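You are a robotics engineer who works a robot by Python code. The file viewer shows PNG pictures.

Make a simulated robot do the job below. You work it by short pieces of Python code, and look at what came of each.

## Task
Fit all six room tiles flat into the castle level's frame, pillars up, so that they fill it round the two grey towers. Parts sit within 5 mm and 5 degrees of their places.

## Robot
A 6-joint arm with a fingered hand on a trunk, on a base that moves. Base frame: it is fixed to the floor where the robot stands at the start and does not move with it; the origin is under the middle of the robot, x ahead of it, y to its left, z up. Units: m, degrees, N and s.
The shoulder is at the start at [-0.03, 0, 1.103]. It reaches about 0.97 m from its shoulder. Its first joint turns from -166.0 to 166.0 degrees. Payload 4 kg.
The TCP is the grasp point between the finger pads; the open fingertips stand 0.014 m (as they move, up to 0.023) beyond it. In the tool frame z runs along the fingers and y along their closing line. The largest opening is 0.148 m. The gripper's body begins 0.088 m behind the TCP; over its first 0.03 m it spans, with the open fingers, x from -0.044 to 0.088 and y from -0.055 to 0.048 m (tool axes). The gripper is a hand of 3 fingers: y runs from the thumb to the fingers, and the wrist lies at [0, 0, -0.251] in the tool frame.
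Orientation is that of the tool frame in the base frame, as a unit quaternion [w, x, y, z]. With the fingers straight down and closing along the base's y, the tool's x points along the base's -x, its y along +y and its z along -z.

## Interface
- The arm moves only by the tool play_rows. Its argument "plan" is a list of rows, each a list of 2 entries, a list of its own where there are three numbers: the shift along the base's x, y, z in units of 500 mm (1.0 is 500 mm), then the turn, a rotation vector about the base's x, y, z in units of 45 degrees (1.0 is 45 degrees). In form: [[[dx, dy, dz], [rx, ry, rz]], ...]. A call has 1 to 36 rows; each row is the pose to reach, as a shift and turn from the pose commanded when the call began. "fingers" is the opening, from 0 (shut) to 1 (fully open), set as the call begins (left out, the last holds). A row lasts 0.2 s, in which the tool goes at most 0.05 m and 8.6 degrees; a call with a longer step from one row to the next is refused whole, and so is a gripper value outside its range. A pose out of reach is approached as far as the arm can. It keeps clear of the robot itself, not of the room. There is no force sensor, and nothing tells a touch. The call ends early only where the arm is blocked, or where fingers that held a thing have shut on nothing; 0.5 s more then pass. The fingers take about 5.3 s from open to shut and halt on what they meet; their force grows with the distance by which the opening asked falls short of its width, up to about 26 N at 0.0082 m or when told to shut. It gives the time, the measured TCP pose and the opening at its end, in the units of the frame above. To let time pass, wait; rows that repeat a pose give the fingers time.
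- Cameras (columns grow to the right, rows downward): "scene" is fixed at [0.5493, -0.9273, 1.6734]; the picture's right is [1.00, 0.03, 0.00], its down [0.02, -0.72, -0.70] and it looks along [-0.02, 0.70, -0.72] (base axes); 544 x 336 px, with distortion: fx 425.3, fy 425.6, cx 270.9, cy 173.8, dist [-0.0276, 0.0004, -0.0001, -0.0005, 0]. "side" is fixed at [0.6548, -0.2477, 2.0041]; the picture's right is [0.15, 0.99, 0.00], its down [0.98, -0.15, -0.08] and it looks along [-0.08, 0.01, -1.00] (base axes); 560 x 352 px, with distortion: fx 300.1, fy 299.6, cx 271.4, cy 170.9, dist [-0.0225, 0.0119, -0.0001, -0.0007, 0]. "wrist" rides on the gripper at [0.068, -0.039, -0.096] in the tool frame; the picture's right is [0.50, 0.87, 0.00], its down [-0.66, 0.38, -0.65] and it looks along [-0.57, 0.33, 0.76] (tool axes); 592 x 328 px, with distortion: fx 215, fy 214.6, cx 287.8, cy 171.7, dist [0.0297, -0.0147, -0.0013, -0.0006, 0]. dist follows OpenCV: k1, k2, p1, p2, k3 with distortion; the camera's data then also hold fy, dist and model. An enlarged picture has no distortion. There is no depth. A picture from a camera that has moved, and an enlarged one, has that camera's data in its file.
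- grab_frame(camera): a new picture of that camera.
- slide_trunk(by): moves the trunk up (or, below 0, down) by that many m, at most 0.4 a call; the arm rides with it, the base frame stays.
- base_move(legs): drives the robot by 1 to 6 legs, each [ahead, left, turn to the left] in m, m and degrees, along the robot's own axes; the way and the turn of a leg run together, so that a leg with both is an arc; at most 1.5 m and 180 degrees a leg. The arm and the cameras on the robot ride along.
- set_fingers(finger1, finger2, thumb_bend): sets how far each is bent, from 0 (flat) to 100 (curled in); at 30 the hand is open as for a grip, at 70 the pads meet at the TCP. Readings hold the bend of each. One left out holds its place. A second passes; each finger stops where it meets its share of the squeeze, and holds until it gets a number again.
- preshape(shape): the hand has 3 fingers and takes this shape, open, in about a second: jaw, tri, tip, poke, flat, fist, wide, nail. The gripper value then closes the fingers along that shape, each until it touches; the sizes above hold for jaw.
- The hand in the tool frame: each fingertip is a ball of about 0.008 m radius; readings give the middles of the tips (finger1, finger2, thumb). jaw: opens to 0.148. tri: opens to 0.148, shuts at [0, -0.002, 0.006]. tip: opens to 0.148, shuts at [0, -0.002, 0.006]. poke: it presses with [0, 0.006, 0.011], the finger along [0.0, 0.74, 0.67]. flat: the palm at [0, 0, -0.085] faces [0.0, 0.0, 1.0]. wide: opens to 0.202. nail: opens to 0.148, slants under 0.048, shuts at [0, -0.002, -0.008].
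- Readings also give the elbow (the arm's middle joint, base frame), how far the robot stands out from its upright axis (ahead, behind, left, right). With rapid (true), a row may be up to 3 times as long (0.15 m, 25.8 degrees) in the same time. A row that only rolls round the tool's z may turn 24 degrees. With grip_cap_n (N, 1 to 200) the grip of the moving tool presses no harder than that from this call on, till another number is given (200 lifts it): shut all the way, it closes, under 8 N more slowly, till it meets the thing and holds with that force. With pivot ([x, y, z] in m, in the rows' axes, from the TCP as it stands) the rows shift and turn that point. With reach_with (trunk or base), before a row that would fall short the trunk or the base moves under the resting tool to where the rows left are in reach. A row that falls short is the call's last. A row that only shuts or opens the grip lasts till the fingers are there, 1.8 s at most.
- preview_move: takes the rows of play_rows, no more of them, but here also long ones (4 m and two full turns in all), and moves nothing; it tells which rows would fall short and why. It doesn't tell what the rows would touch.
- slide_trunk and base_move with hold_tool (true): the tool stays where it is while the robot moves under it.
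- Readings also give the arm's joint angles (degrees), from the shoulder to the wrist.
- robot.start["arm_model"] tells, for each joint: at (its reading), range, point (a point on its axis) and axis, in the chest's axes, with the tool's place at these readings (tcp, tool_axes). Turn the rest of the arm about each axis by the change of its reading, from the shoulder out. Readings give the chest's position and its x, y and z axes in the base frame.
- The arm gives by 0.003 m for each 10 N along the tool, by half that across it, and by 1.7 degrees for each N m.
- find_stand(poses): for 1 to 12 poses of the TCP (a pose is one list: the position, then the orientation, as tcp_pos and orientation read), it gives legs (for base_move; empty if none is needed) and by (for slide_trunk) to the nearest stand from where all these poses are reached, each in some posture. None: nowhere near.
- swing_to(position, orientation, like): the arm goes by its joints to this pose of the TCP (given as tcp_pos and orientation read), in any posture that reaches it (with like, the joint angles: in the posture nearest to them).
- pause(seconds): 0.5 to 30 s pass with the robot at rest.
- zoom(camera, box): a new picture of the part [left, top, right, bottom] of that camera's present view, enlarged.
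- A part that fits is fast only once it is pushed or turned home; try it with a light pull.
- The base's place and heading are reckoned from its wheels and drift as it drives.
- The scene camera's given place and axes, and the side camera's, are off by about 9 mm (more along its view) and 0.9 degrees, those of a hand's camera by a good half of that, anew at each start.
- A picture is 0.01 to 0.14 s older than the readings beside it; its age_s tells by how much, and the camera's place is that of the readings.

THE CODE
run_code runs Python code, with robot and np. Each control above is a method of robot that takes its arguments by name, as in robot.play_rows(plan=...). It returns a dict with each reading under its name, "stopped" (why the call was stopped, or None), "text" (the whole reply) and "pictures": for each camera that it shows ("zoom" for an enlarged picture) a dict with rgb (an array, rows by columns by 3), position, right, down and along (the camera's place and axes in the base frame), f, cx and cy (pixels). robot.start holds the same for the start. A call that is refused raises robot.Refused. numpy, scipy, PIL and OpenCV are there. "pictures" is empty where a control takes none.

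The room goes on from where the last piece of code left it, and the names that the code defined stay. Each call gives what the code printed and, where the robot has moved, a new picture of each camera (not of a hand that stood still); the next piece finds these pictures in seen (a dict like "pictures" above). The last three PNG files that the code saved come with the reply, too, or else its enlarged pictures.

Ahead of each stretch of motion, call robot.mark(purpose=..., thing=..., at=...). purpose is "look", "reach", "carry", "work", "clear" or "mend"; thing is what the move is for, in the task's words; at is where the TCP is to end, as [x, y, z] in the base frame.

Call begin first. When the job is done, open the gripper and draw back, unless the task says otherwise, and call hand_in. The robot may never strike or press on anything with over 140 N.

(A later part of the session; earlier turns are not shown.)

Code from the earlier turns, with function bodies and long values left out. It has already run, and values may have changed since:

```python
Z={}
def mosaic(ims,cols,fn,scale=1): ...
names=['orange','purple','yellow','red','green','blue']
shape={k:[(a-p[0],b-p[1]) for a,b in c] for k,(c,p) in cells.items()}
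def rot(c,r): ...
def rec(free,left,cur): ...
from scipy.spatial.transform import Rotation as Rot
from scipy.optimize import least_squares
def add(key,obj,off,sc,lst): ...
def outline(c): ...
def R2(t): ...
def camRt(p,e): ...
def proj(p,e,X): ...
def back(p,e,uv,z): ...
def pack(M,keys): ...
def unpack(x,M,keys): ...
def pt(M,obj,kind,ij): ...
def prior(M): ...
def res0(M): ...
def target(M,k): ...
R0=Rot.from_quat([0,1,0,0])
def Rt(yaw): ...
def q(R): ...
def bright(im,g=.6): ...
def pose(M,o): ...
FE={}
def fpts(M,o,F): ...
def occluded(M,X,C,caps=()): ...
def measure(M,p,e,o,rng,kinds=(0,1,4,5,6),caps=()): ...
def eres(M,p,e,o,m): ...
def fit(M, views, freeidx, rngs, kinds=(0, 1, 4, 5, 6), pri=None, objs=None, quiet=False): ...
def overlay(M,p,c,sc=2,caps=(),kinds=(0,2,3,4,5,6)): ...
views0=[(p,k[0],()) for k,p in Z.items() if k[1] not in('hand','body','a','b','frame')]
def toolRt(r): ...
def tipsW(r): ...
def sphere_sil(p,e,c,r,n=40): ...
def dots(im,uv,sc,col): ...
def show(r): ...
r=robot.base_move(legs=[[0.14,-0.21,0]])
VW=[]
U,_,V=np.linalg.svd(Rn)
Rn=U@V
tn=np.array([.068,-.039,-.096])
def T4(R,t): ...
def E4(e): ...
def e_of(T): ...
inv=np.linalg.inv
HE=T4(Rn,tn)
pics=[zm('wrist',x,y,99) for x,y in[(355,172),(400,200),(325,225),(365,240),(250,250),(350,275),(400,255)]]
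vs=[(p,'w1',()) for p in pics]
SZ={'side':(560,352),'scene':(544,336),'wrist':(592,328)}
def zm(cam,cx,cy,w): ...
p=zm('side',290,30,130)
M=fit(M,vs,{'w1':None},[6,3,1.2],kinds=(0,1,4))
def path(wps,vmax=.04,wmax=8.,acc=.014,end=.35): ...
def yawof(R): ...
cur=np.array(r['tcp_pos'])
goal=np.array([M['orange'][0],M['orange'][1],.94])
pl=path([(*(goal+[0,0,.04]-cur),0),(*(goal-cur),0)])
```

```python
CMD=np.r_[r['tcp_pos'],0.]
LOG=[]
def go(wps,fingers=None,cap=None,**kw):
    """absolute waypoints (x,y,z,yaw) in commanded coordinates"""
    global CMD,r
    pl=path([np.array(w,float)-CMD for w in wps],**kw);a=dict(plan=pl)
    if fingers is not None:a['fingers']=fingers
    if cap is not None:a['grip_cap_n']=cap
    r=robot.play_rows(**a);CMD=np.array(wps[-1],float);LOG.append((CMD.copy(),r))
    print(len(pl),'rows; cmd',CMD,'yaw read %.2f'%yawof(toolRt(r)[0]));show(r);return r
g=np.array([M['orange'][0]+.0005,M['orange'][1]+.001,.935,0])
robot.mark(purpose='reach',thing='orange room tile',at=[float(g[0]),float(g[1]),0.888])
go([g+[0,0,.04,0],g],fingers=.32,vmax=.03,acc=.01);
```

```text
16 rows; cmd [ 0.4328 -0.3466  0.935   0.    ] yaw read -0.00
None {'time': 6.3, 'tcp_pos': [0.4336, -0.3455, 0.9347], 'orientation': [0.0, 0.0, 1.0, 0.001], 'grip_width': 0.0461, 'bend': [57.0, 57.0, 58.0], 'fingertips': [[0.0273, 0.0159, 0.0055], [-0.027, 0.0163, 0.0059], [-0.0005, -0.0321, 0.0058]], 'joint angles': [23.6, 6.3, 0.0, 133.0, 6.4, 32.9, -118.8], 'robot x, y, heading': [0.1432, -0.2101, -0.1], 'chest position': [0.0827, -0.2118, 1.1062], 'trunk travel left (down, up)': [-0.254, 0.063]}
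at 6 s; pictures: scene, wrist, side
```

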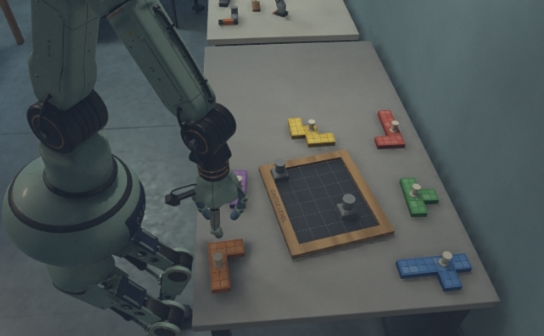

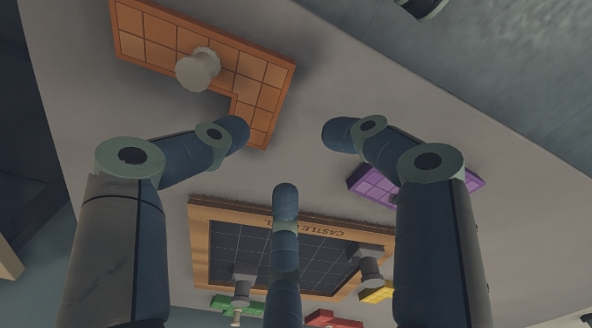

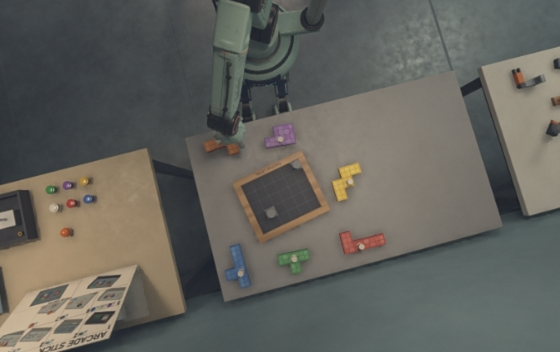

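```python
Z['scene','o2']=zm('scene',225,255,120);Z['side','o2']=zm('side',225,142,93);Z['scene','h2']=zm('scene',215,205,120)
mosaic([bright(Z[k]['rgb']) for k in[('scene','o2'),('side','o2'),('scene','h2')]],2,'o2.png',1.5)
def wpics(w=198,cols=(130,296,462),rows=(55,150,245)): return [zm('wrist',x,y,w) for y in rows for x in cols]
pics=wpics();M['w2']=M['wrist'].copy()
mosaic([overlay(M,p,'w2',1) for p in pics],3,'w2.png')
```

```text
at 6 s; pictures: o2.png, w2.png
```

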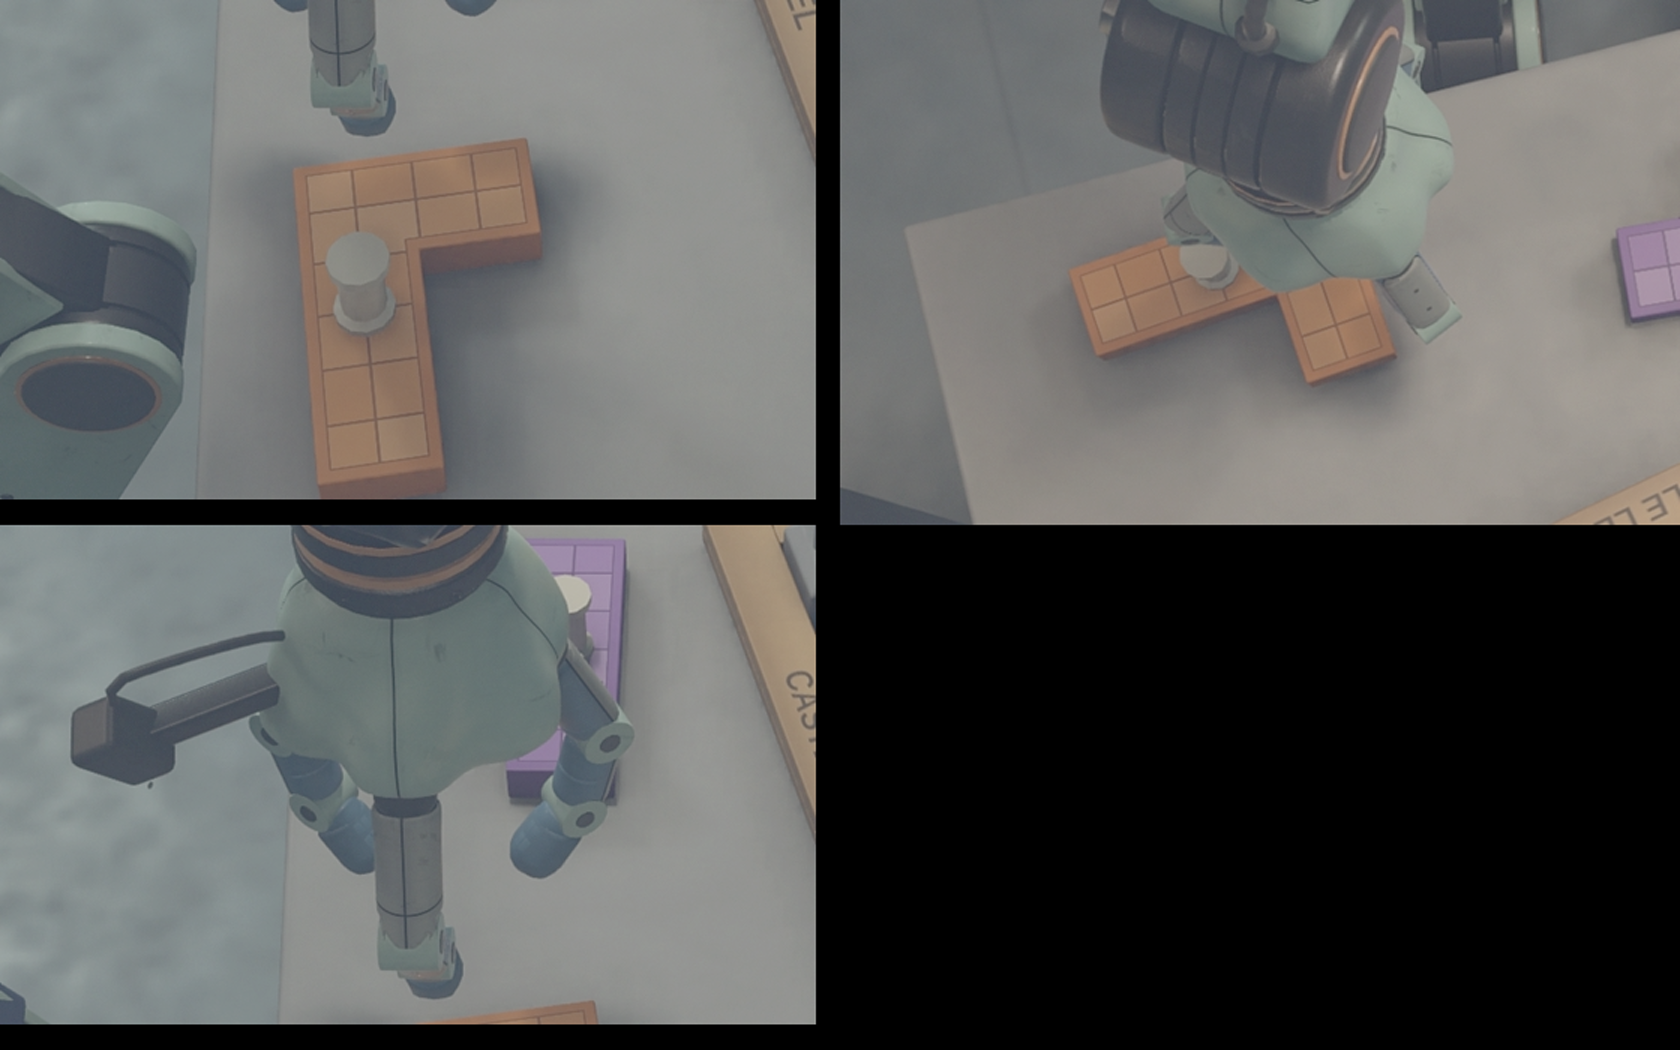

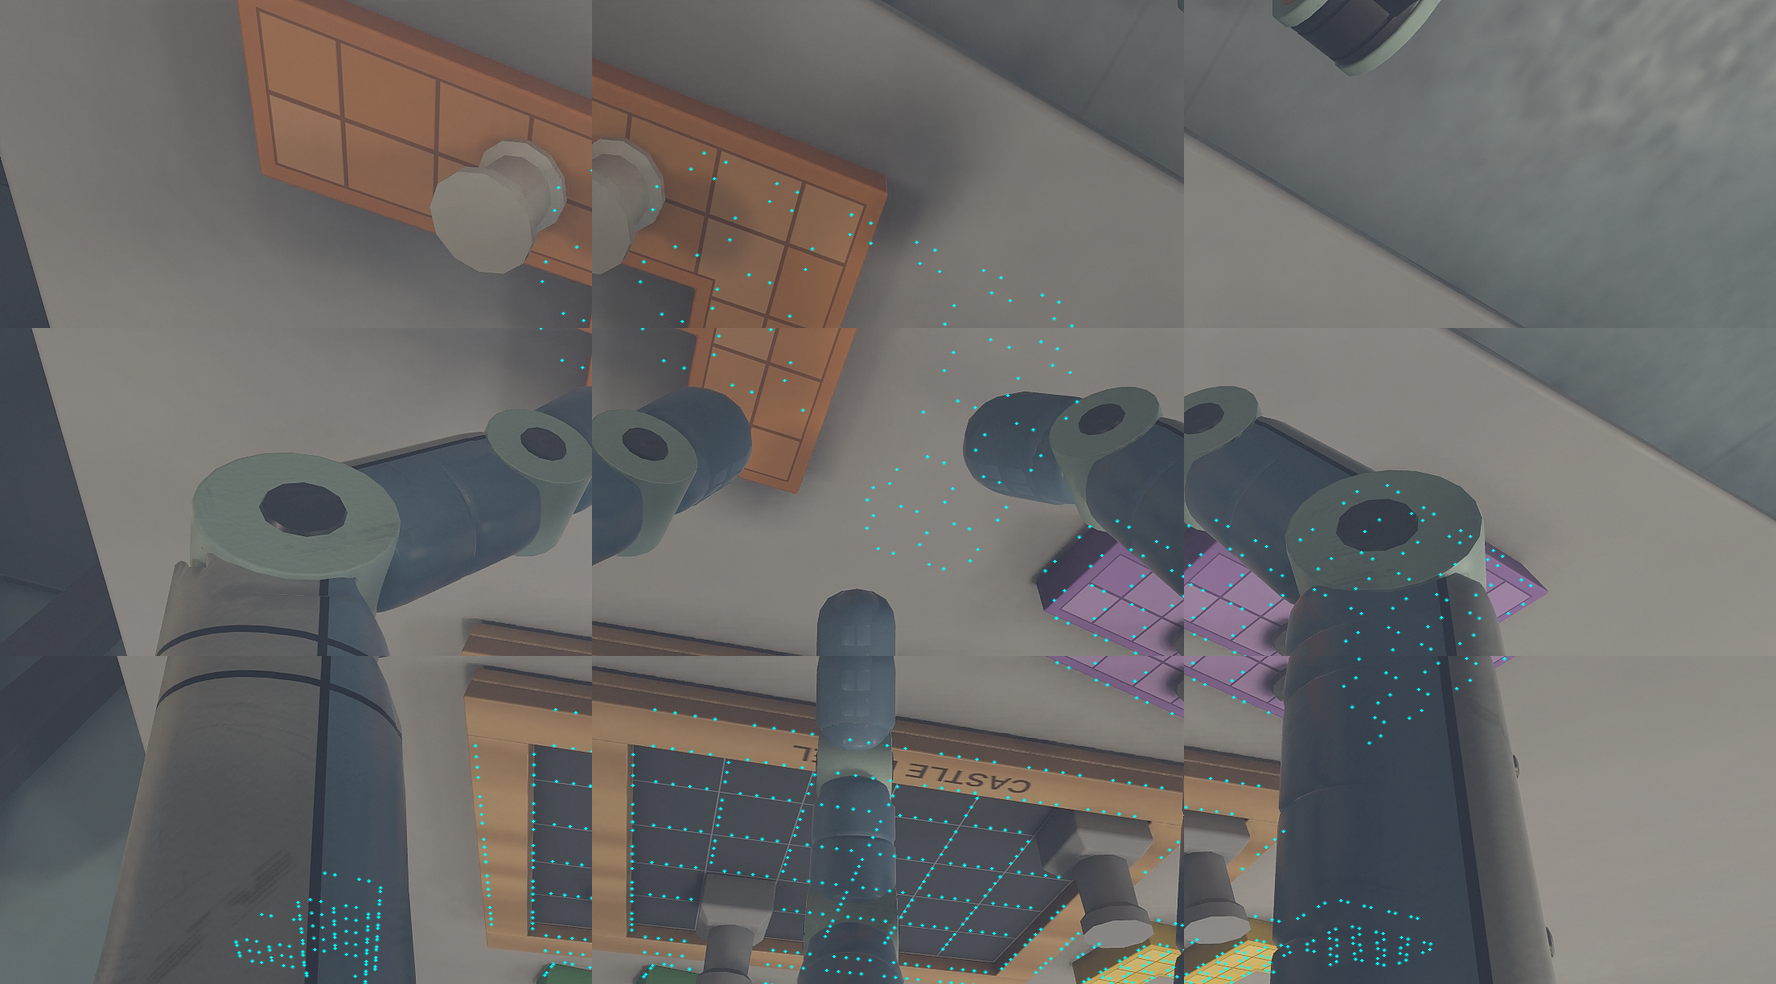

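```python
def caps_of(T,r):
    out=[]
    for t in np.array(r['fingertips']):
        rad=np.hypot(*t[:2]);u=np.r_[t[:2]/rad,0];z=np.array([0,0,1.])
        ch=[t,u*(rad+.011)+z*(t[2]-.013),u*(.058+.35*(rad-.032))-z*.04,u*.033-z*.085]
        ch=[T[:3,:3]@c+T[:3,3] for c in ch]
        out+=[(ch[0],ch[1],.0115),(ch[1],ch[2],.0135),(ch[2],ch[3],.0145)]
    return out
a=back(Z['scene','o2'],M['scene'],(358/1.5,255/1.5),M['zt']+M['th']+M['ph'])
c1=back(Z['scene','o2'],M['scene'],(293/1.5,169/1.5),M['zt']+M['th']);c2=back(Z['scene','o2'],M['scene'],(316/1.5,484/1.5),M['zt']+M['th'])
d=c1-c2;old_orange=M['orange'].copy();M['orange']=np.r_[a[:2],np.arctan2(-d[0],d[1]),0,0,0];print(M['orange'])
M=fit(M,[(Z['scene','o2'],'scene',()),(Z['side','o2'],'side',())],{'orange':(0,1,2)},[3,1],kinds=(0,1),objs=['orange']);print(M['orange'],M['orange']-old_orange)
caps=caps_of(T4(*toolRt(r)),r);vs=[(p,'w2',caps) for p in pics]
M=fit(M,vs,{'w2':None},[5,2.5,1],kinds=(0,1,4,5,6))
def cmdT(c): return T4(Rt(c[3]).as_matrix(),c[:3])
VW[1]['cmd']=VW[1]['tool'];VW[0]['cmd']=VW[0]['tool']
VW.append(dict(name='hover0',stand=1,tool=T4(*toolRt(r)),cam=T4(*camRt(pics[0],M['w2'])),views=vs,key='w2',cmd=cmdT(CMD)))
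for v in VW: print(e_of(inv(HE)@inv(v['tool'])@v['cam']), (v['cam']@inv(HE))[:3,3]-v['tool'][:3,3],(v['cam']@inv(HE))[:3,3]-v['cmd'][:3,3])
Tw=VW[-1]['cam']@inv(HE);tw=np.array(r['fingertips'])@Tw[:3,:3].T+Tw[:3,3]
ims=[]
for p,c in[(pics[4],'w2'),(Z['scene','h2'],'scene'),(pics[1],'w2'),(pics[7],'w2')]:
    im=overlay(M,p,c,1.5,caps)
    for t in tw:dots(im,sphere_sil(p,M[c],t,.008),1.5,(255,0,0))
    ims.append(im)
mosaic(ims,2,'w2b.png')
```

```text
[ 0.4345 -0.4133  0.1767  0.      0.      0.    ]
  orange 119 med|r| mm 0.049;
[ 0.4341 -0.4141  0.1817  0.      0.      0.    ] [ 0.0018 -0.0665  0.0343  0.      0.      0.    ]
  orange 65 med|r| mm 0.036;  purple 43 med|r| mm 0.057;  yellow 47 med|r| mm 0.119;  frame 300 med|r| mm 0.142;
[ 0.0008  0.0017 -0.0029  0.0008 -0.0046 -0.0103] [-0.0007 -0.0002  0.0032] [-0.0007 -0.0002  0.0032]
[-0.0005 -0.0002 -0.0031  0.0004 -0.0038 -0.0119] [-0.0014 -0.0019  0.0022] [-0.0014 -0.0019  0.0022]
[-0.001   0.0018  0.0014  0.0009 -0.0038 -0.011 ] [ 0.0027 -0.0002  0.0001] [ 0.0035  0.0009 -0.0002]
at 6 s; pictures: w2b.png
```

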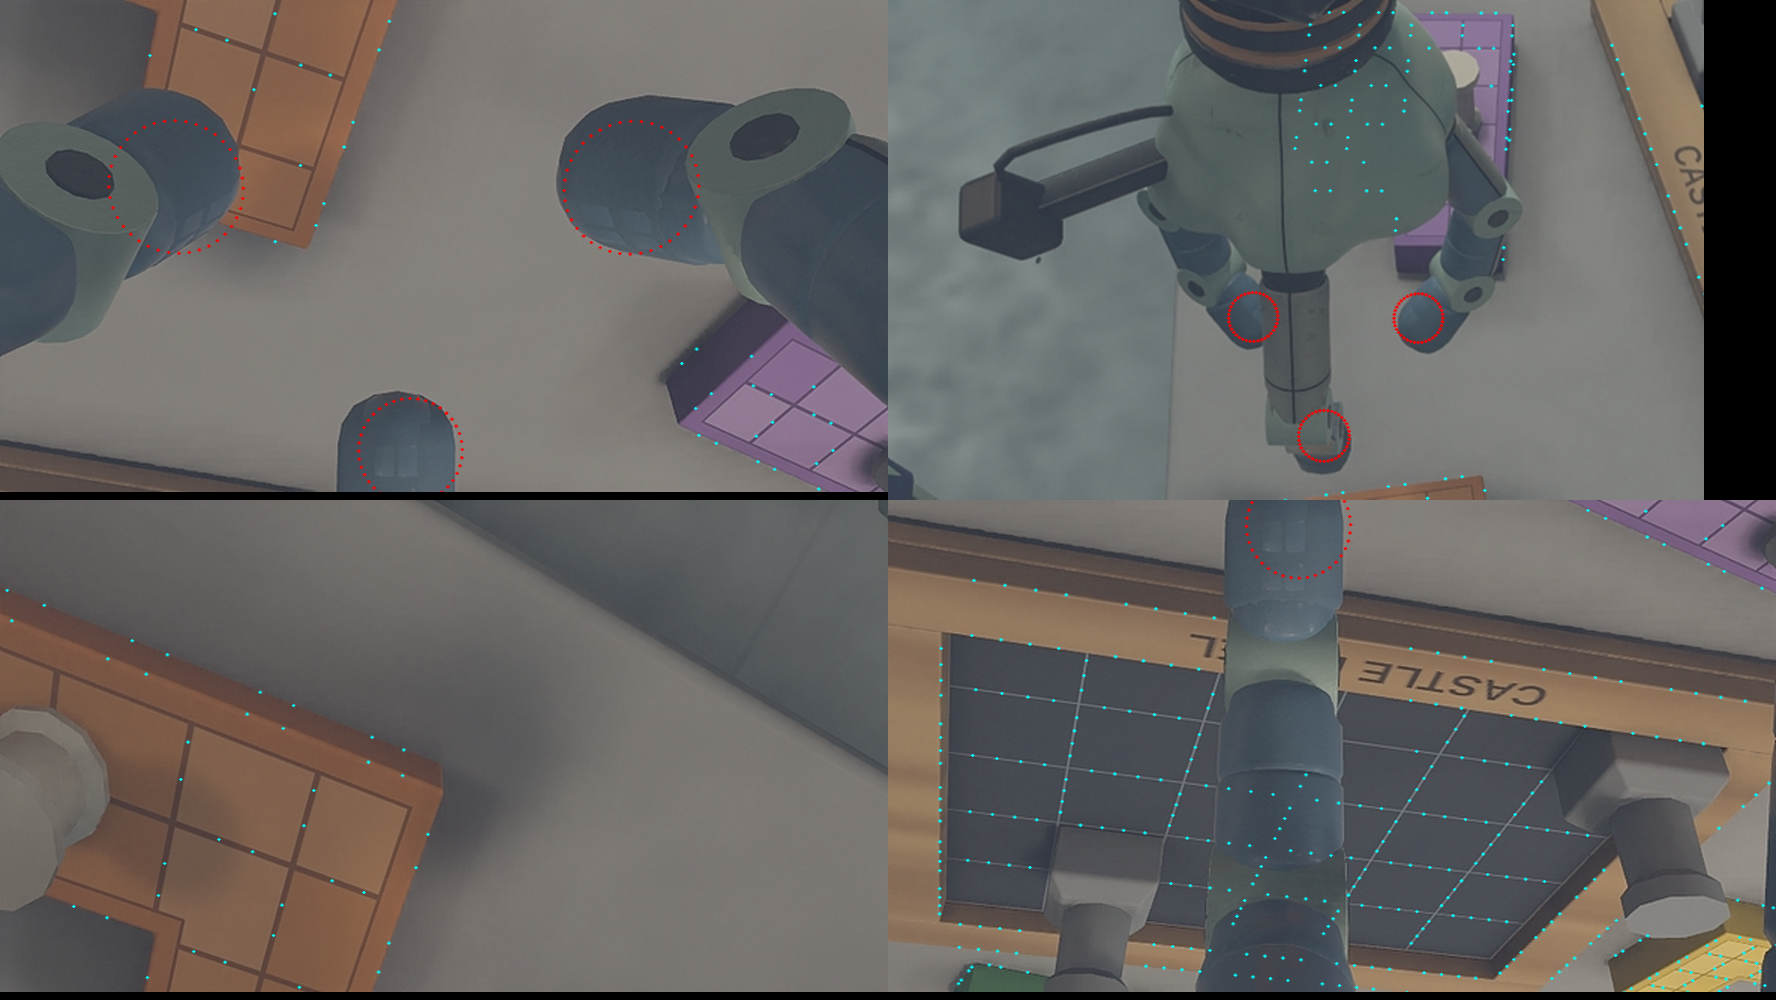

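```python
new_orange=M['orange'].copy();Mo=dict(M);Mo['orange']=old_orange
allv=views0+VW[1]['views']
fr={k:None for k in['side','scene','wrist','w1','pitch','gap','zt','th','fw','fi','fz','fh','ins','frame']};fr.update({k:(0,1,2) for k in names})
Mo=fit(Mo,allv,fr,[1.2,1.0],kinds=range(7),pri=lambda N:np.r_[prior(N),(N['pitch']-.04)/1e-6])
Mo['ph']=.030
sc_=.04/M['pitch'];dyaw=Mo['frame'][2]-M['frame'][2]
def remap(X): return np.r_[Mo['frame'][:2]+R2(dyaw)@(X[:2]-M['frame'][:2])*sc_,Mo['zt']+(X[2]-M['zt'])*sc_]
Mo['orange']=np.r_[remap(np.r_[new_orange[:2],0])[:2],new_orange[2]+dyaw,0,0,0]
C=VW[2]['cam'].copy();C[:3,3]=remap(C[:3,3]);C[:3,:3]=Rot.from_euler('z',dyaw).as_matrix()@C[:3,:3]
Mo['w2']=e_of(inv(T4(*camRt(pics[0],np.zeros(6))))@C);M=Mo
M=fit(M,[(Z['scene','o2'],'scene',()),(Z['side','o2'],'side',())]+vs,{'orange':(0,1,2),'w2':None},[2,1],kinds=(0,1,4))
for k in M: print(k,np.round(M[k],5))
for v in VW:
    v['cam']=T4(*camRt(v['views'][0][0],M[v['key']]))
    print(e_of(inv(HE)@inv(v['tool'])@v['cam']), (v['cam']@inv(HE))[:3,3]-v['tool'][:3,3],(v['cam']@inv(HE))[:3,3]-v['cmd'][:3,3])
HP=[(pics[3],'w2',-90,1,1,(303,181)),(pics[3],'w2',-90,1,0,(543,115)),(pics[4],'w2',-90,1,0,(53,116)),(pics[4],'w2',30,-1,0,(509,91)),(pics[5],'w2',30,-1,1,(193,197))]
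for a,s,h,uv in[(150,1,1,(610,743)),(150,1,0,(585,820)),(30,-1,0,(308,814)),(30,-1,1,(267,737))]:HP.append((Z['scene','h2'],'scene',a,s,h,((uv[0]+.5)/1.5-.5,(uv[1]-525+.5)/1.5-.5)))
Tw=VW[2]['cam']@inv(HE)
def f(x):
    R=Rt(x[2]).as_matrix();t=np.r_[x[:2],Tw[2,3]];o=[]
    for p,c,a,s,h,uv in HP:
        rr,zz,ww=x[3+3*h:6+3*h];a=np.radians(a)
        o+=list(proj(p,M[c],R@np.array([rr*np.cos(a)-s*ww*np.sin(a),rr*np.sin(a)+s*ww*np.cos(a),zz])+t)[0]-uv)
    return o
s=least_squares(f,np.r_[Tw[:2,3],0,.044,-.008,.01,.058,-.04,.01],x_scale=.01);print(Tw[:3,3],s.x,np.round(s.fun,1),np.sqrt(np.diag(inv(s.jac.T@s.jac))))
```

```text
orange 691 med|r| mm 0.095;  purple 736 med|r| mm 0.092;  yellow 960 med|r| mm 0.135;  red 534 med|r| mm 0.157;  green 406 med|r| mm 0.114;  blue 617 med|r| mm 0.099;  frame 2350 med|r| mm 0.114;
  orange 182 med|r| mm 0.033;  purple 35 med|r| mm 0.130;  yellow 48 med|r| mm 0.110;  frame 134 med|r| mm 0.064;
side [-0.0075  0.0004  0.0051 -0.0025  0.0046 -0.0004]
scene [-0.0031 -0.0007  0.0165  0.0036  0.0128  0.0033]
wrist [-0.0008  0.0038 -0.0026 -0.0002 -0.0039 -0.0083]
pitch 0.04
gap 0.00079
zt 0.85615
th 0.01594
ph 0.03
fw 0.02481
fi 0.00029
fz 0.00893
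fh 0.0174
orange [ 0.4312 -0.4146  0.1819  0.      0.      0.    ]
purple [ 0.4592 -0.1861  0.0157  0.      0.      0.    ]
yellow [0.6541 0.0428 0.1325 0.     0.     0.    ]
red [0.8932 0.0429 0.0917 0.     0.     0.    ]
green [ 0.8982 -0.2051  0.0464  0.      0.      0.    ]
blue [ 0.9196 -0.4034  0.1254  0.      0.      0.    ]
frame [ 0.6066 -0.3599  0.2903]
ins 0.00481
w1 [ 0.0005  0.0018 -0.002  -0.0012 -0.0012 -0.0105]
w2 [ 0.0009  0.0032 -0.0041 -0.0006 -0.0013 -0.0114]
[-0.0008  0.0052 -0.0032  0.0008 -0.0045 -0.0104] [ 0.0023 -0.0004  0.0058] [ 0.0023 -0.0004  0.0058]
[ 0.002   0.0032 -0.0034  0.0004 -0.0035 -0.012 ] [-0.0006  0.0014  0.0047] [-0.0006  0.0014  0.0047]
[-0.0009  0.0044 -0.0046  0.0012 -0.0036 -0.011 ] [ 0.0009 -0.0011  0.0063] [ 0.0017 -0.      0.006 ]
[ 0.4345 -0.3466  0.941 ] [ 0.4342 -0.3472  0.7908  0.0434 -0.0116  0.0084  0.0556 -0.0491  0.0163] [ 12.3   9.6  -9.8  -8.5 -10.1  -9.1 -18.8  14.6  10.4  -8.    5.4  -2.5  -5.5  -3.6   4.6  -0.4  -8.5   0.4] [0.0002 0.0001 0.0934 0.0002 0.0009 0.0006 0.0003 0.0008 0.0008]
at 6 s; pictures: none, as the robot has not moved
```

```python
OFF=np.array([.0015,-.0004,.006])   # world - commanded
ZG=M['zt']+M['th']+.022
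g=np.r_[np.r_[M['orange'][:2],ZG]-OFF,0]
robot.mark(purpose='reach',thing='orange room tile',at=[float(v) for v in g[:3]])
go([[g[0],g[1],CMD[2],0],g],vmax=.025,acc=.008)
HEc=inv(T4(Rt(0).as_matrix(),VW[2]['cmd'][:3,3]+OFF))@VW[2]['cam']
print(HEc)
def wview(name,pics,Tw=None):
    global M
    if Tw is None: Tw=cmdT(CMD+np.r_[OFF,0])
    M[name]=e_of(inv(T4(*camRt(pics[0],np.zeros(6))))@Tw@HEc)
    caps=caps_of(Tw,r);return [(p,name,caps) for p in pics]
pics=wpics();vs=wview('w3',pics)
mosaic([overlay(M,p,c,1,cp) for p,c,cp in vs],3,'w3.png')
```

```text
8 rows; cmd [ 0.4297 -0.4142  0.8881  0.    ] yaw read -0.00
None {'time': 8.1, 'tcp_pos': [0.4312, -0.4148, 0.8887], 'orientation': [0.0, 0.0, 1.0, 0.001], 'grip_width': 0.0461, 'bend': [57.0, 57.0, 58.0], 'fingertips': [[0.0273, 0.0159, 0.0055], [-0.027, 0.0163, 0.0059], [-0.0005, -0.0321, 0.0058]], 'joint angles': [33.2, 16.7, 0.0, 129.1, 10.4, 27.3, -132.2], 'robot x, y, heading': [0.1432, -0.2101, -0.1], 'chest position': [0.0827, -0.2119, 1.1062], 'trunk travel left (down, up)': [-0.254, 0.063]}
[[ 0.5051 -0.6503 -0.5674  0.0679]
 [ 0.863   0.3868  0.3249 -0.0383]
 [ 0.0082 -0.6538  0.7566 -0.096 ]
 [ 0.      0.      0.      1.    ]]
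at 8 s; pictures: scene, wrist, side, w3.png
```

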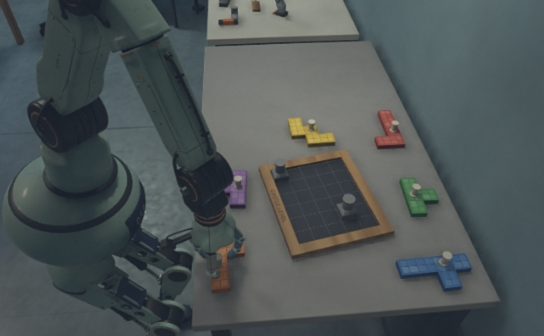

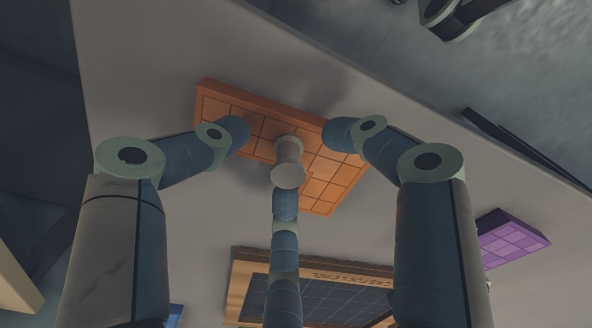

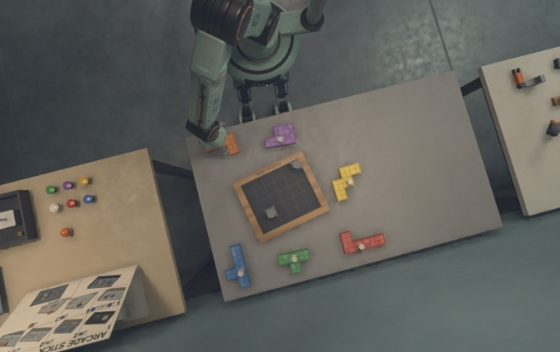

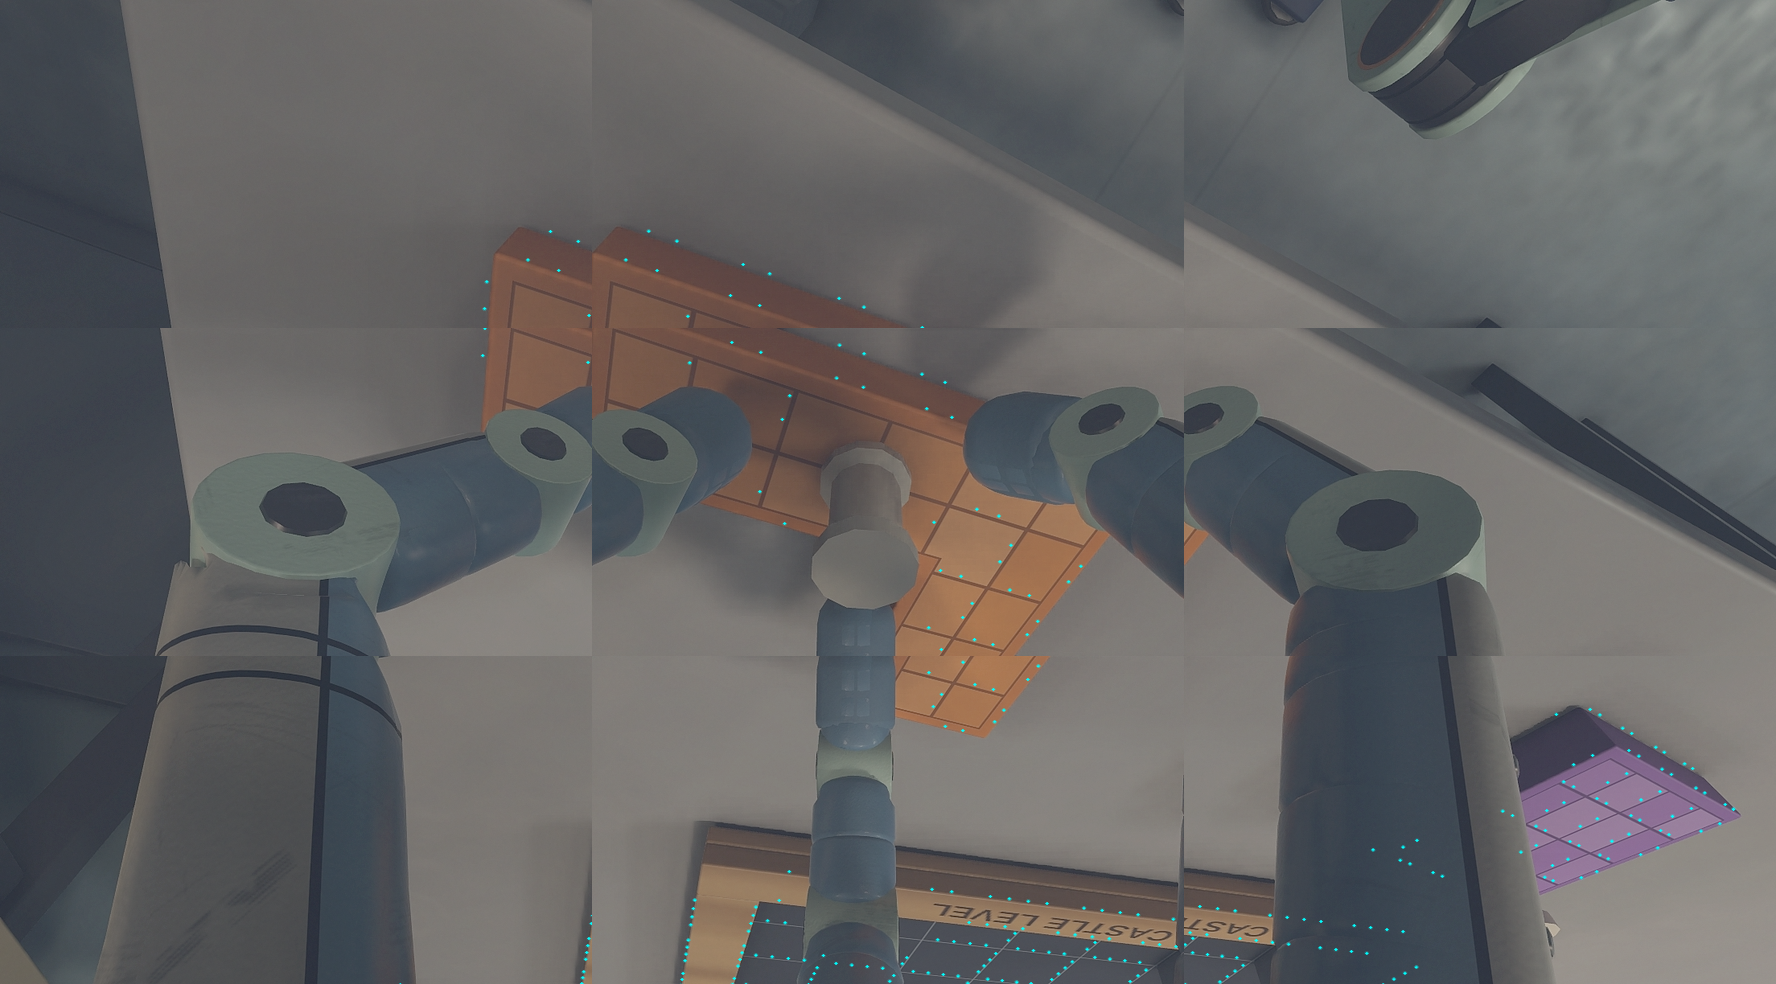

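```python
def report(name,vs):
    C=T4(*camRt(vs[0][0],M[name]));Tw=C@inv(HEc)
    VW.append(dict(name=name,stand=STAND,tool=T4(*toolRt(r)),cam=C,views=vs,key=name,cmd=cmdT(CMD)))
    print('tool world',Tw[:3,3],'minus cmd mm',np.round((Tw[:3,3]-CMD[:3])*1e3,2),'rot deg',np.round(Rot.from_matrix(Tw[:3,:3]@cmdT(CMD)[:3,:3].T).as_rotvec(degrees=True),2));return Tw
STAND=1
M=fit(M,vs,{'w3':None},[3,1],kinds=(0,1,4));Tw=report('w3',vs)
Tpre=Tw.copy()
ps=zm('scene',222,260,91)
r=robot.play_rows(plan=[[[0,0,0],[0,0,0]]],fingers=0);show(r)
ps2=zm('scene',222,260,91);pw=zm('wrist',285,150,200);pw2=zm('wrist',285,155,99)
mosaic([bright(p['rgb']) for p in(ps,ps2,pw,pw2)],2,'g.png',1.5)
```

```text
orange 46 med|r| mm 0.026;  purple 48 med|r| mm 0.057;  frame 39 med|r| mm 0.113;
tool world [ 0.4305 -0.4156  0.8935] minus cmd mm [ 0.74 -1.46  5.45] rot deg [ 0.   -0.04  0.01]
None {'time': 10.0, 'tcp_pos': [0.4313, -0.4147, 0.8882], 'orientation': [0.0, 0.0, 1.0, 0.001], 'grip_width': 0.0093, 'bend': [68.0, 68.0, 68.0], 'fingertips': [[0.0113, 0.007, 0.0055], [-0.0109, 0.0066, 0.0053], [0.0, -0.0101, 0.0048]], 'joint angles': [33.2, 16.7, 0.0, 129.2, 10.5, 27.2, -132.2], 'robot x, y, heading': [0.1432, -0.2101, -0.1], 'chest position': [0.0827, -0.2118, 1.1062], 'trunk travel left (down, up)': [-0.254, 0.063]}
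at 10 s; pictures: scene, wrist, side, g.png
```

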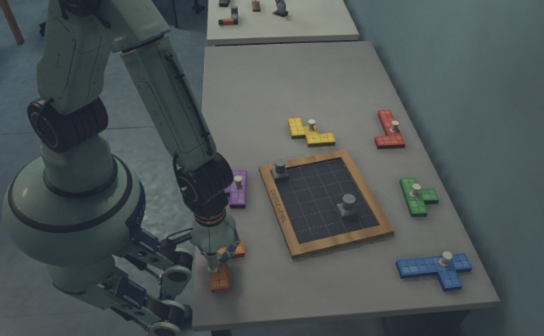

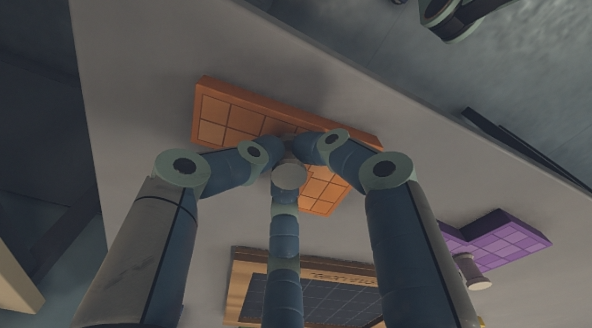

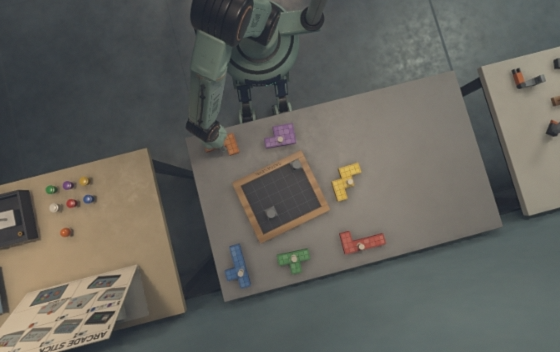

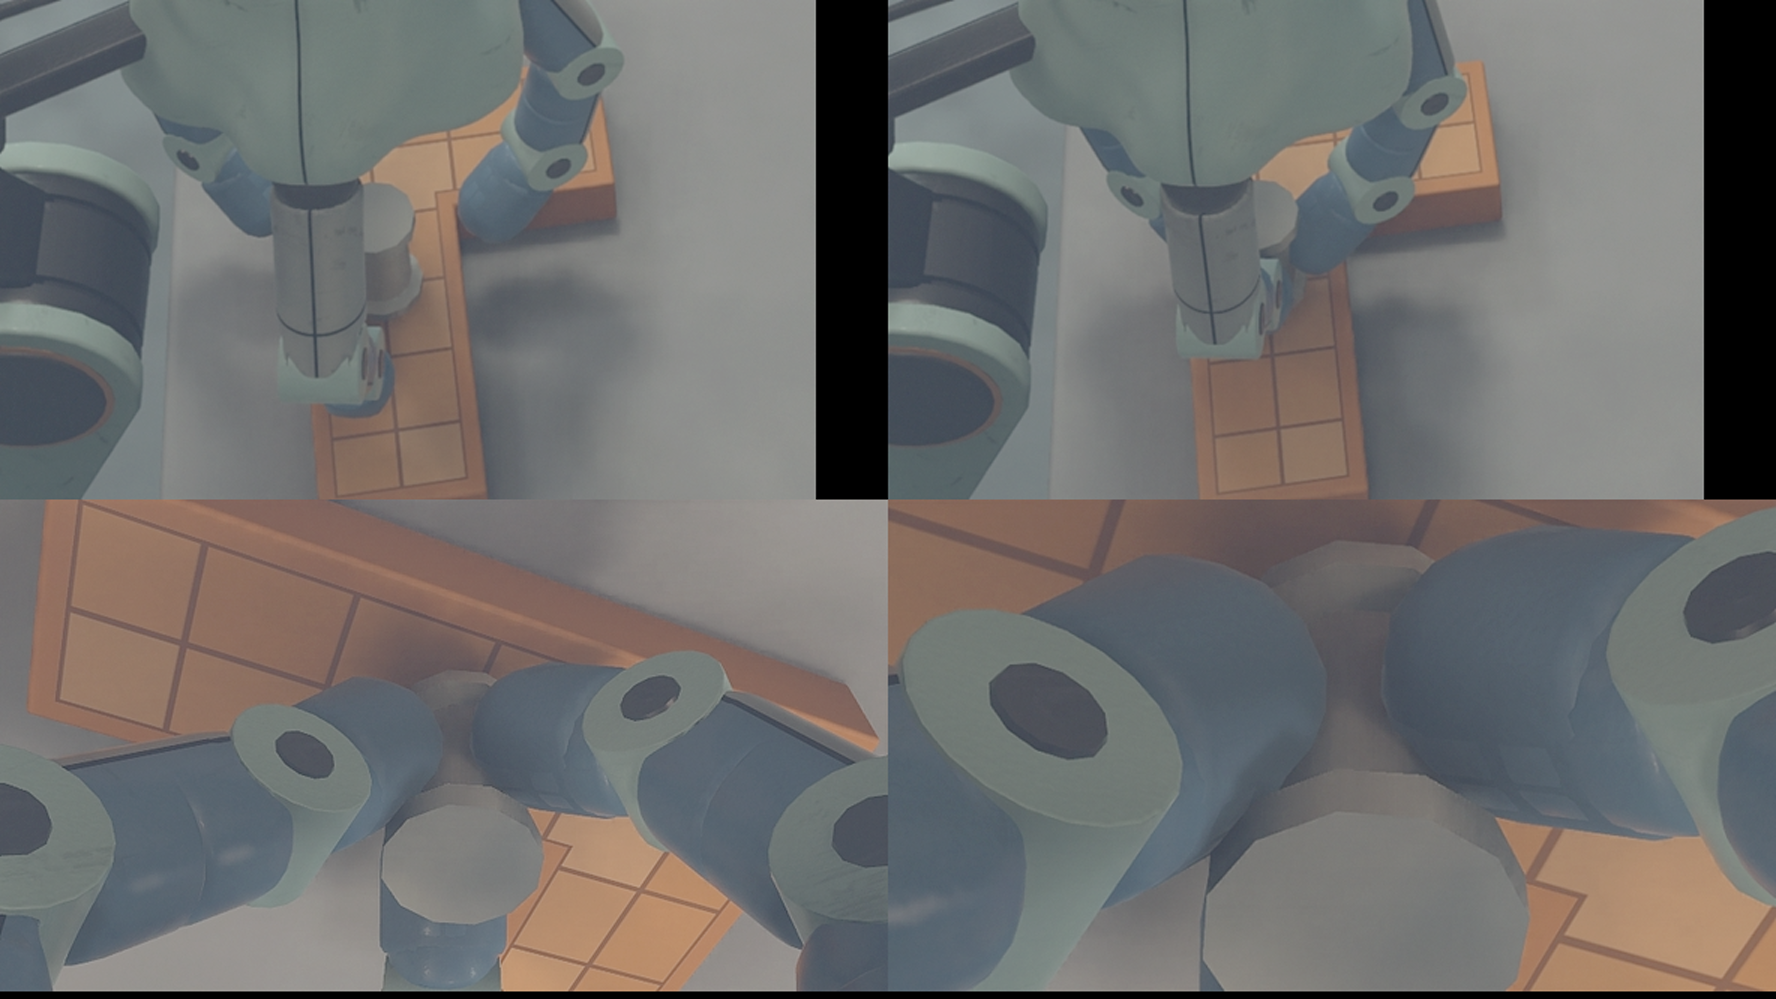

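```python
for k in names:
    F=[];S=set(shape[k])
    for a,b in shape[k]:
        for s in(-.3,-.2,-.1,.1,.2,.3):
            if (a,b)!=(0,0):
                F.append((0,a,b+s,0,0,0,1));F.append((0,a+s,b,0,0,1,0))
            for da,db in((1,0),(0,1),(-1,0),(0,-1)):
                c=(a+da*.5+abs(db)*s,b+db*.5+abs(da)*s)
                if (a+da,b+db) in S:
                    if da+db>0:F.append((0,*c,0,0,abs(db),abs(da)))
                else:
                    for kd in(1,2,3):F.append((kd,*c,-da,-db,abs(db),abs(da)))
        for da,db in((1,0),(0,1),(-1,0),(0,-1)):
            if (a+da,b+db) in S:F.append((0,a+.4*da,b+.4*db,0,0,abs(da),abs(db)))
    FE[k]=np.array(F,float)
def caps_of(T,r):
    out=[]
    for t in np.array(r['fingertips']):
        rad=np.hypot(*t[:2]);u=np.r_[t[:2]/rad,0];z=np.array([0,0,1.])
        ch=[t+u*.001,u*(rad+.013)+z*(t[2]-.016),u*(.055+.55*(rad-.032))-z*.043,u*.033-z*.09]
        ch=[T[:3,:3]@c+T[:3,3] for c in ch]
        out+=[(ch[0],ch[1],.0105),(ch[1],ch[2],.012),(ch[2],ch[3],.013)]
    return out
def fixedzoom(cam,X):
    u=proj(robot.start['pictures'][cam],M[cam],X)[0];return (zm(cam,u[0],u[1],94 if cam=='side' else 91),cam,())
def tileT(k): return T4(*pose(M,k))
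def setT(k,T):
    R=T[:3,:3];n=R[:,2];ax=np.cross([0,0,1.],n);s=np.linalg.norm(ax);rv=ax/s*np.arcsin(s) if s>1e-9 else np.zeros(3)
    Rz=Rot.from_rotvec(-rv).as_matrix()@R
    M[k]=np.r_[T[:2,3],np.arctan2(Rz[1,0],Rz[0,0]),T[2,3]-M['zt']-M['th'],rv[:2]]
def ptile(k): v=M[k];print(k,'xy',v[:2],'yaw %.2f dz %.2f mm tilt'%(np.degrees(v[2]),v[3]*1e3),np.round(np.degrees(v[4:]),2))
ptile('orange')
pics=wpics();vs=wview('w4',pics,Tpre);fx=[fixedzoom(c,tileT('orange')[:3,3]) for c in('scene','side')]
M=fit(M,vs+fx,{'orange':None},[4,2,1],kinds=(0,1),objs=['orange']);ptile('orange')
M=fit(M,vs+fx,{'orange':None,'w4':None},[1.5,1],kinds=(0,1,4));ptile('orange');Tw=report('w4',vs)
print(inv(Tw)@tileT('orange'))
mosaic([overlay(M,p,c,1,cp) for p,c,cp in [vs[1],vs[4],vs[7],vs[8]]+fx],3,'w4.png')
```

```text
orange xy [ 0.4312 -0.4146] yaw 10.42 dz 0.00 mm tilt [0. 0.]
  orange 198 med|r| mm 0.058;
orange xy [ 0.4304 -0.4149] yaw 9.89 dz 1.15 mm tilt [-0.81 -0.32]
  orange 197 med|r| mm 0.040;  purple 48 med|r| mm 0.052;  frame 35 med|r| mm 0.094;
orange xy [ 0.4304 -0.415 ] yaw 9.88 dz 1.36 mm tilt [-0.97 -0.12]
tool world [ 0.4307 -0.4157  0.8935] minus cmd mm [ 0.99 -1.58  5.43] rot deg [-0.05  0.04  0.08]
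[[-0.9854  0.1703  0.0027  0.0003]
 [ 0.1703  0.9853  0.0162  0.0008]
 [ 0.0001  0.0164 -0.9999  0.0201]
 [ 0.      0.      0.      1.    ]]
at 10 s; pictures: w4.png
```

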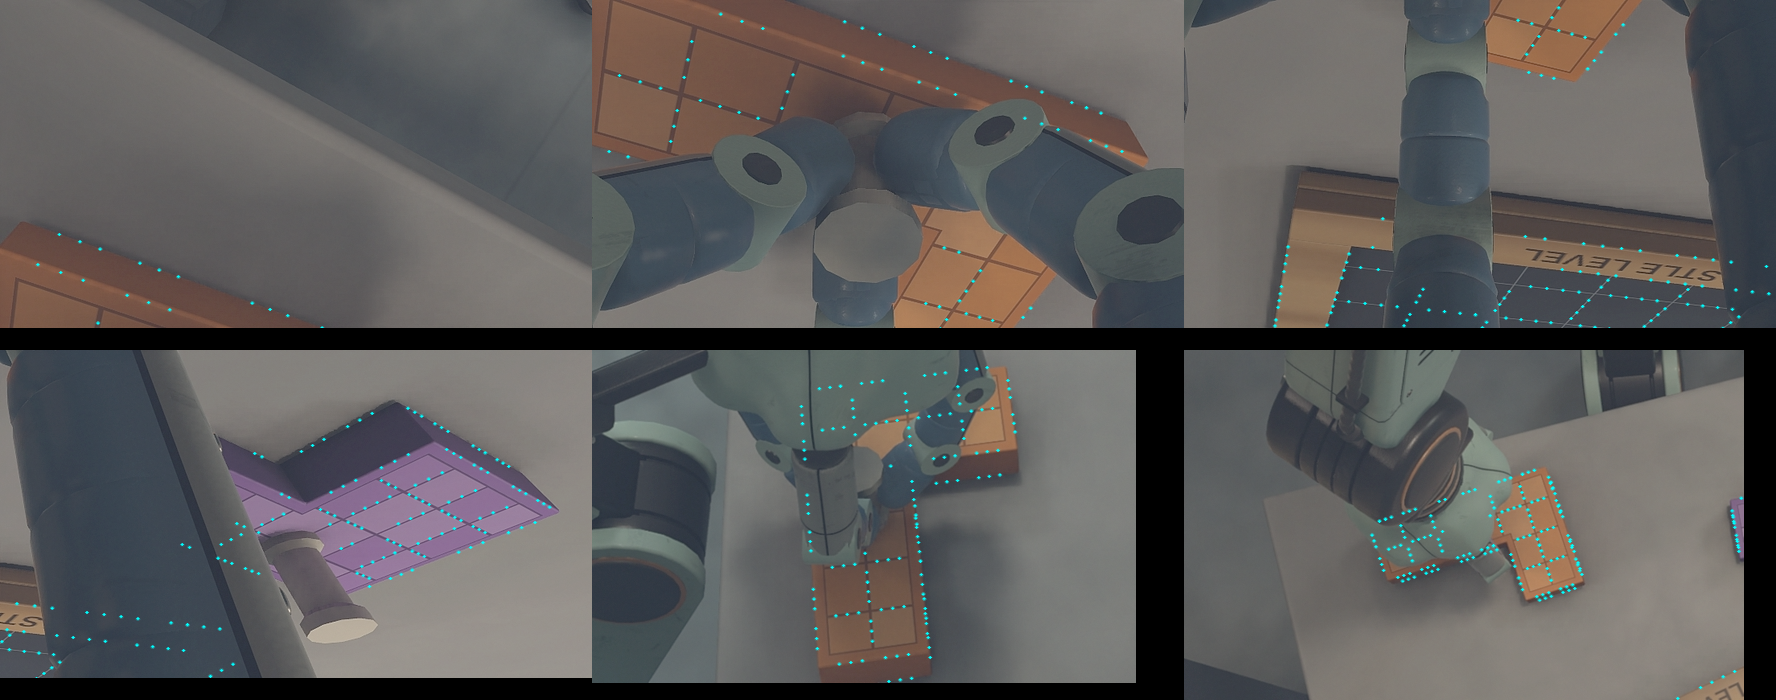

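```python
CMD=np.r_[CMD[:4],0,0]
def cmdR(c): return Rot.from_rotvec([c[4],c[5],0],degrees=True)*Rt(c[3])
def cmdT(c): return T4(cmdR(c).as_matrix(),c[:3])
def mkplan(wps,**kw):
    wps=[np.r_[w,np.zeros(6-len(w))] for w in wps]
    pl=path([w-CMD for w in wps],**kw);out=[]
    for d,(rx,ry,rz) in pl:
        c=CMD+np.r_[0,0,0,rz*45,rx*45,ry*45];rv=(cmdR(c)*cmdR(CMD).inv()).as_rotvec(degrees=True)
        if abs(rz*45)>150 and rv[2]*rz<0: n=np.linalg.norm(rv);rv=rv/n*(n-360)
        out.append([d,[float(v/45) for v in rv]])
    return out,wps[-1]
def go(wps,fingers=None,cap=None,pre=0,**kw):
    global CMD,r
    pl,end=mkplan(wps,**kw);a=dict(plan=[[[0,0,0],[0,0,0]]]*pre+pl)
    if fingers is not None:a['fingers']=fingers
    if cap is not None:a['grip_cap_n']=cap
    r=robot.play_rows(**a);CMD=end.copy();LOG.append((CMD.copy(),r))
    print(len(pl),'rows; cmd',CMD,'yaw read %.2f'%yawof(toolRt(r)[0]));show(r);return r
def wview(name,pics,Tw=None):
    if Tw is None: Tw=cmdT(CMD+np.r_[OFF,0,0,0])
    M[name]=e_of(inv(T4(*camRt(pics[0],np.zeros(6))))@Tw@HEc)
    caps=caps_of(Tw,r);return [(p,name,caps) for p in pics]
def T2cmd(T,near):
    R=T[:3,:3]@R0.as_matrix().T;n=R[:,2];ax=np.cross([0,0,1.],n);s=np.linalg.norm(ax);rv=ax/s*np.arcsin(s) if s>1e-9 else np.zeros(3)
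    Rz=Rot.from_rotvec(-rv).as_matrix()@R;y=np.degrees(np.arctan2(Rz[1,0],Rz[0,0]));y=near+(y-near+180)%360-180
    return np.r_[T[:3,3],y,np.degrees(rv[:2])]
def targT(k,dz,sh=(0,0)):
    t=target(M,k);return T4(Rot.from_euler('z',t[2]).as_matrix(),np.r_[t[:2]+R2(M['frame'][2])@np.array(sh),M['zt']+M['th']+dz])
G=inv(Tw)@tileT('orange')
OFF=np.array([.0013,0,.0057])
h=T2cmd(targT('orange',.034)@inv(G),CMD[3])-np.r_[OFF,0,0,0];print(h)
robot.mark(purpose='carry',thing='orange room tile',at=[float(h[0]),float(h[1]),float(h[2]-.026)])
up=CMD+[0,0,.052,0,0,0];over=h.copy();over[2]=up[2]+.005
go([up,over,h],vmax=.035,acc=.01)
def inframe(k):
    t=target(M,k);v=M[k];d=R2(-M['frame'][2])@(v[:2]-t[:2])
    print(k,'off target (i,j) mm',np.round(d*1e3,2),'yaw %.2f'%((np.degrees(v[2]-t[2])+180)%360-180),'dz %.2f'%(v[3]*1e3),'tilt',np.round(np.degrees(v[4:]),2))
NV=[5]
def look_held(k,rngs=(4,2,1),kinds=(0,1,4),usefixed=True):
    global M,G,Tw,vs,fx
    name='w%d'%NV[0];NV[0]+=1
    T0=cmdT(CMD+np.r_[OFF,0,0,0]);setT(k,T0@G)
    vs=wview(name,wpics(),T0);fx=[fixedzoom(c,tileT(k)[:3,3]) for c in('scene','side')]
    e0=M[name].copy();pr=lambda N:(N[name]-e0)/np.array([.003]*3+[.005]*3)
    M=fit(M,vs,{name:None},rngs,kinds=kinds,objs=[o for o in names+['frame'] if o!=k],pri=pr)
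    setT(k,T4(*camRt(vs[0][0],M[name]))@inv(HEc)@G)
    M=fit(M,vs,{k:None},[3,1.5,1],kinds=(0,1),objs=[k]);inframe(k);print('sd',fit.sd*[1e3,1e3,57,1e3,57,57])
    if usefixed: M=fit(M,vs+fx,{k:None,name:None},[1.2,1],kinds=kinds,pri=pr);inframe(k)
    Tw=report(name,vs);Gn=inv(Tw)@tileT(k);print('slip',np.round(e_of(inv(G)@Gn)*[1e3,1e3,1e3,57.3,57.3,57.3],2));G=Gn
    mosaic([overlay(M,p,c,1,cp) for p,c,cp in vs+fx],3,name+'.png')
look_held('orange')
```

```text
[ 0.5849 -0.221   0.9204  6.8306  0.9038  0.2664]
13 rows; cmd [ 0.5849 -0.221   0.9204  6.8306  0.9038  0.2664] yaw read 6.88
None {'time': 13.1, 'tcp_pos': [0.5866, -0.2207, 0.919], 'orientation': [-0.001, -0.06, 0.998, 0.007], 'grip_width': 0.0094, 'bend': [68.0, 68.0, 68.0], 'fingertips': [[0.0113, 0.007, 0.0055], [-0.0109, 0.0066, 0.0053], [0.0, -0.0101, 0.0048]], 'joint angles': [1.5, 21.5, 0.0, 109.1, 1.7, 40.9, -99.7], 'robot x, y, heading': [0.1432, -0.2101, -0.1], 'chest position': [0.0826, -0.2118, 1.1062], 'trunk travel left (down, up)': [-0.254, 0.063]}
  purple 31 med|r| mm 0.048;  yellow 68 med|r| mm 0.081;  red 4 med|r| mm 0.266;  green 45 med|r| mm 0.139;  frame 68 med|r| mm 0.066;
  orange 60 med|r| mm 0.015;
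orange off target (i,j) mm [ 0.53 -2.86] yaw -0.26 dz 32.38 tilt [-0.91 -0.13]
sd [0.0772 0.0295 0.0673 0.1343 0.0976 0.1094]
  orange 136 med|r| mm 0.039;  purple 34 med|r| mm 0.056;  yellow 68 med|r| mm 0.083;  red 4 med|r| mm 0.266;  green 44 med|r| mm 0.148;  frame 214 med|r| mm 0.086;
orange off target (i,j) mm [ 0.39 -2.83] yaw -0.35 dz 32.63 tilt [-1.06 -0.02]
tool world [ 0.5874 -0.2235  0.9246] minus cmd mm [ 2.51 -2.48  4.16] rot deg [-0.   -0.12  0.18]
slip [-0.09 -0.1   0.17 -0.99  0.39 -0.52]
at 13 s; pictures: scene, wrist, side, w5.png
```

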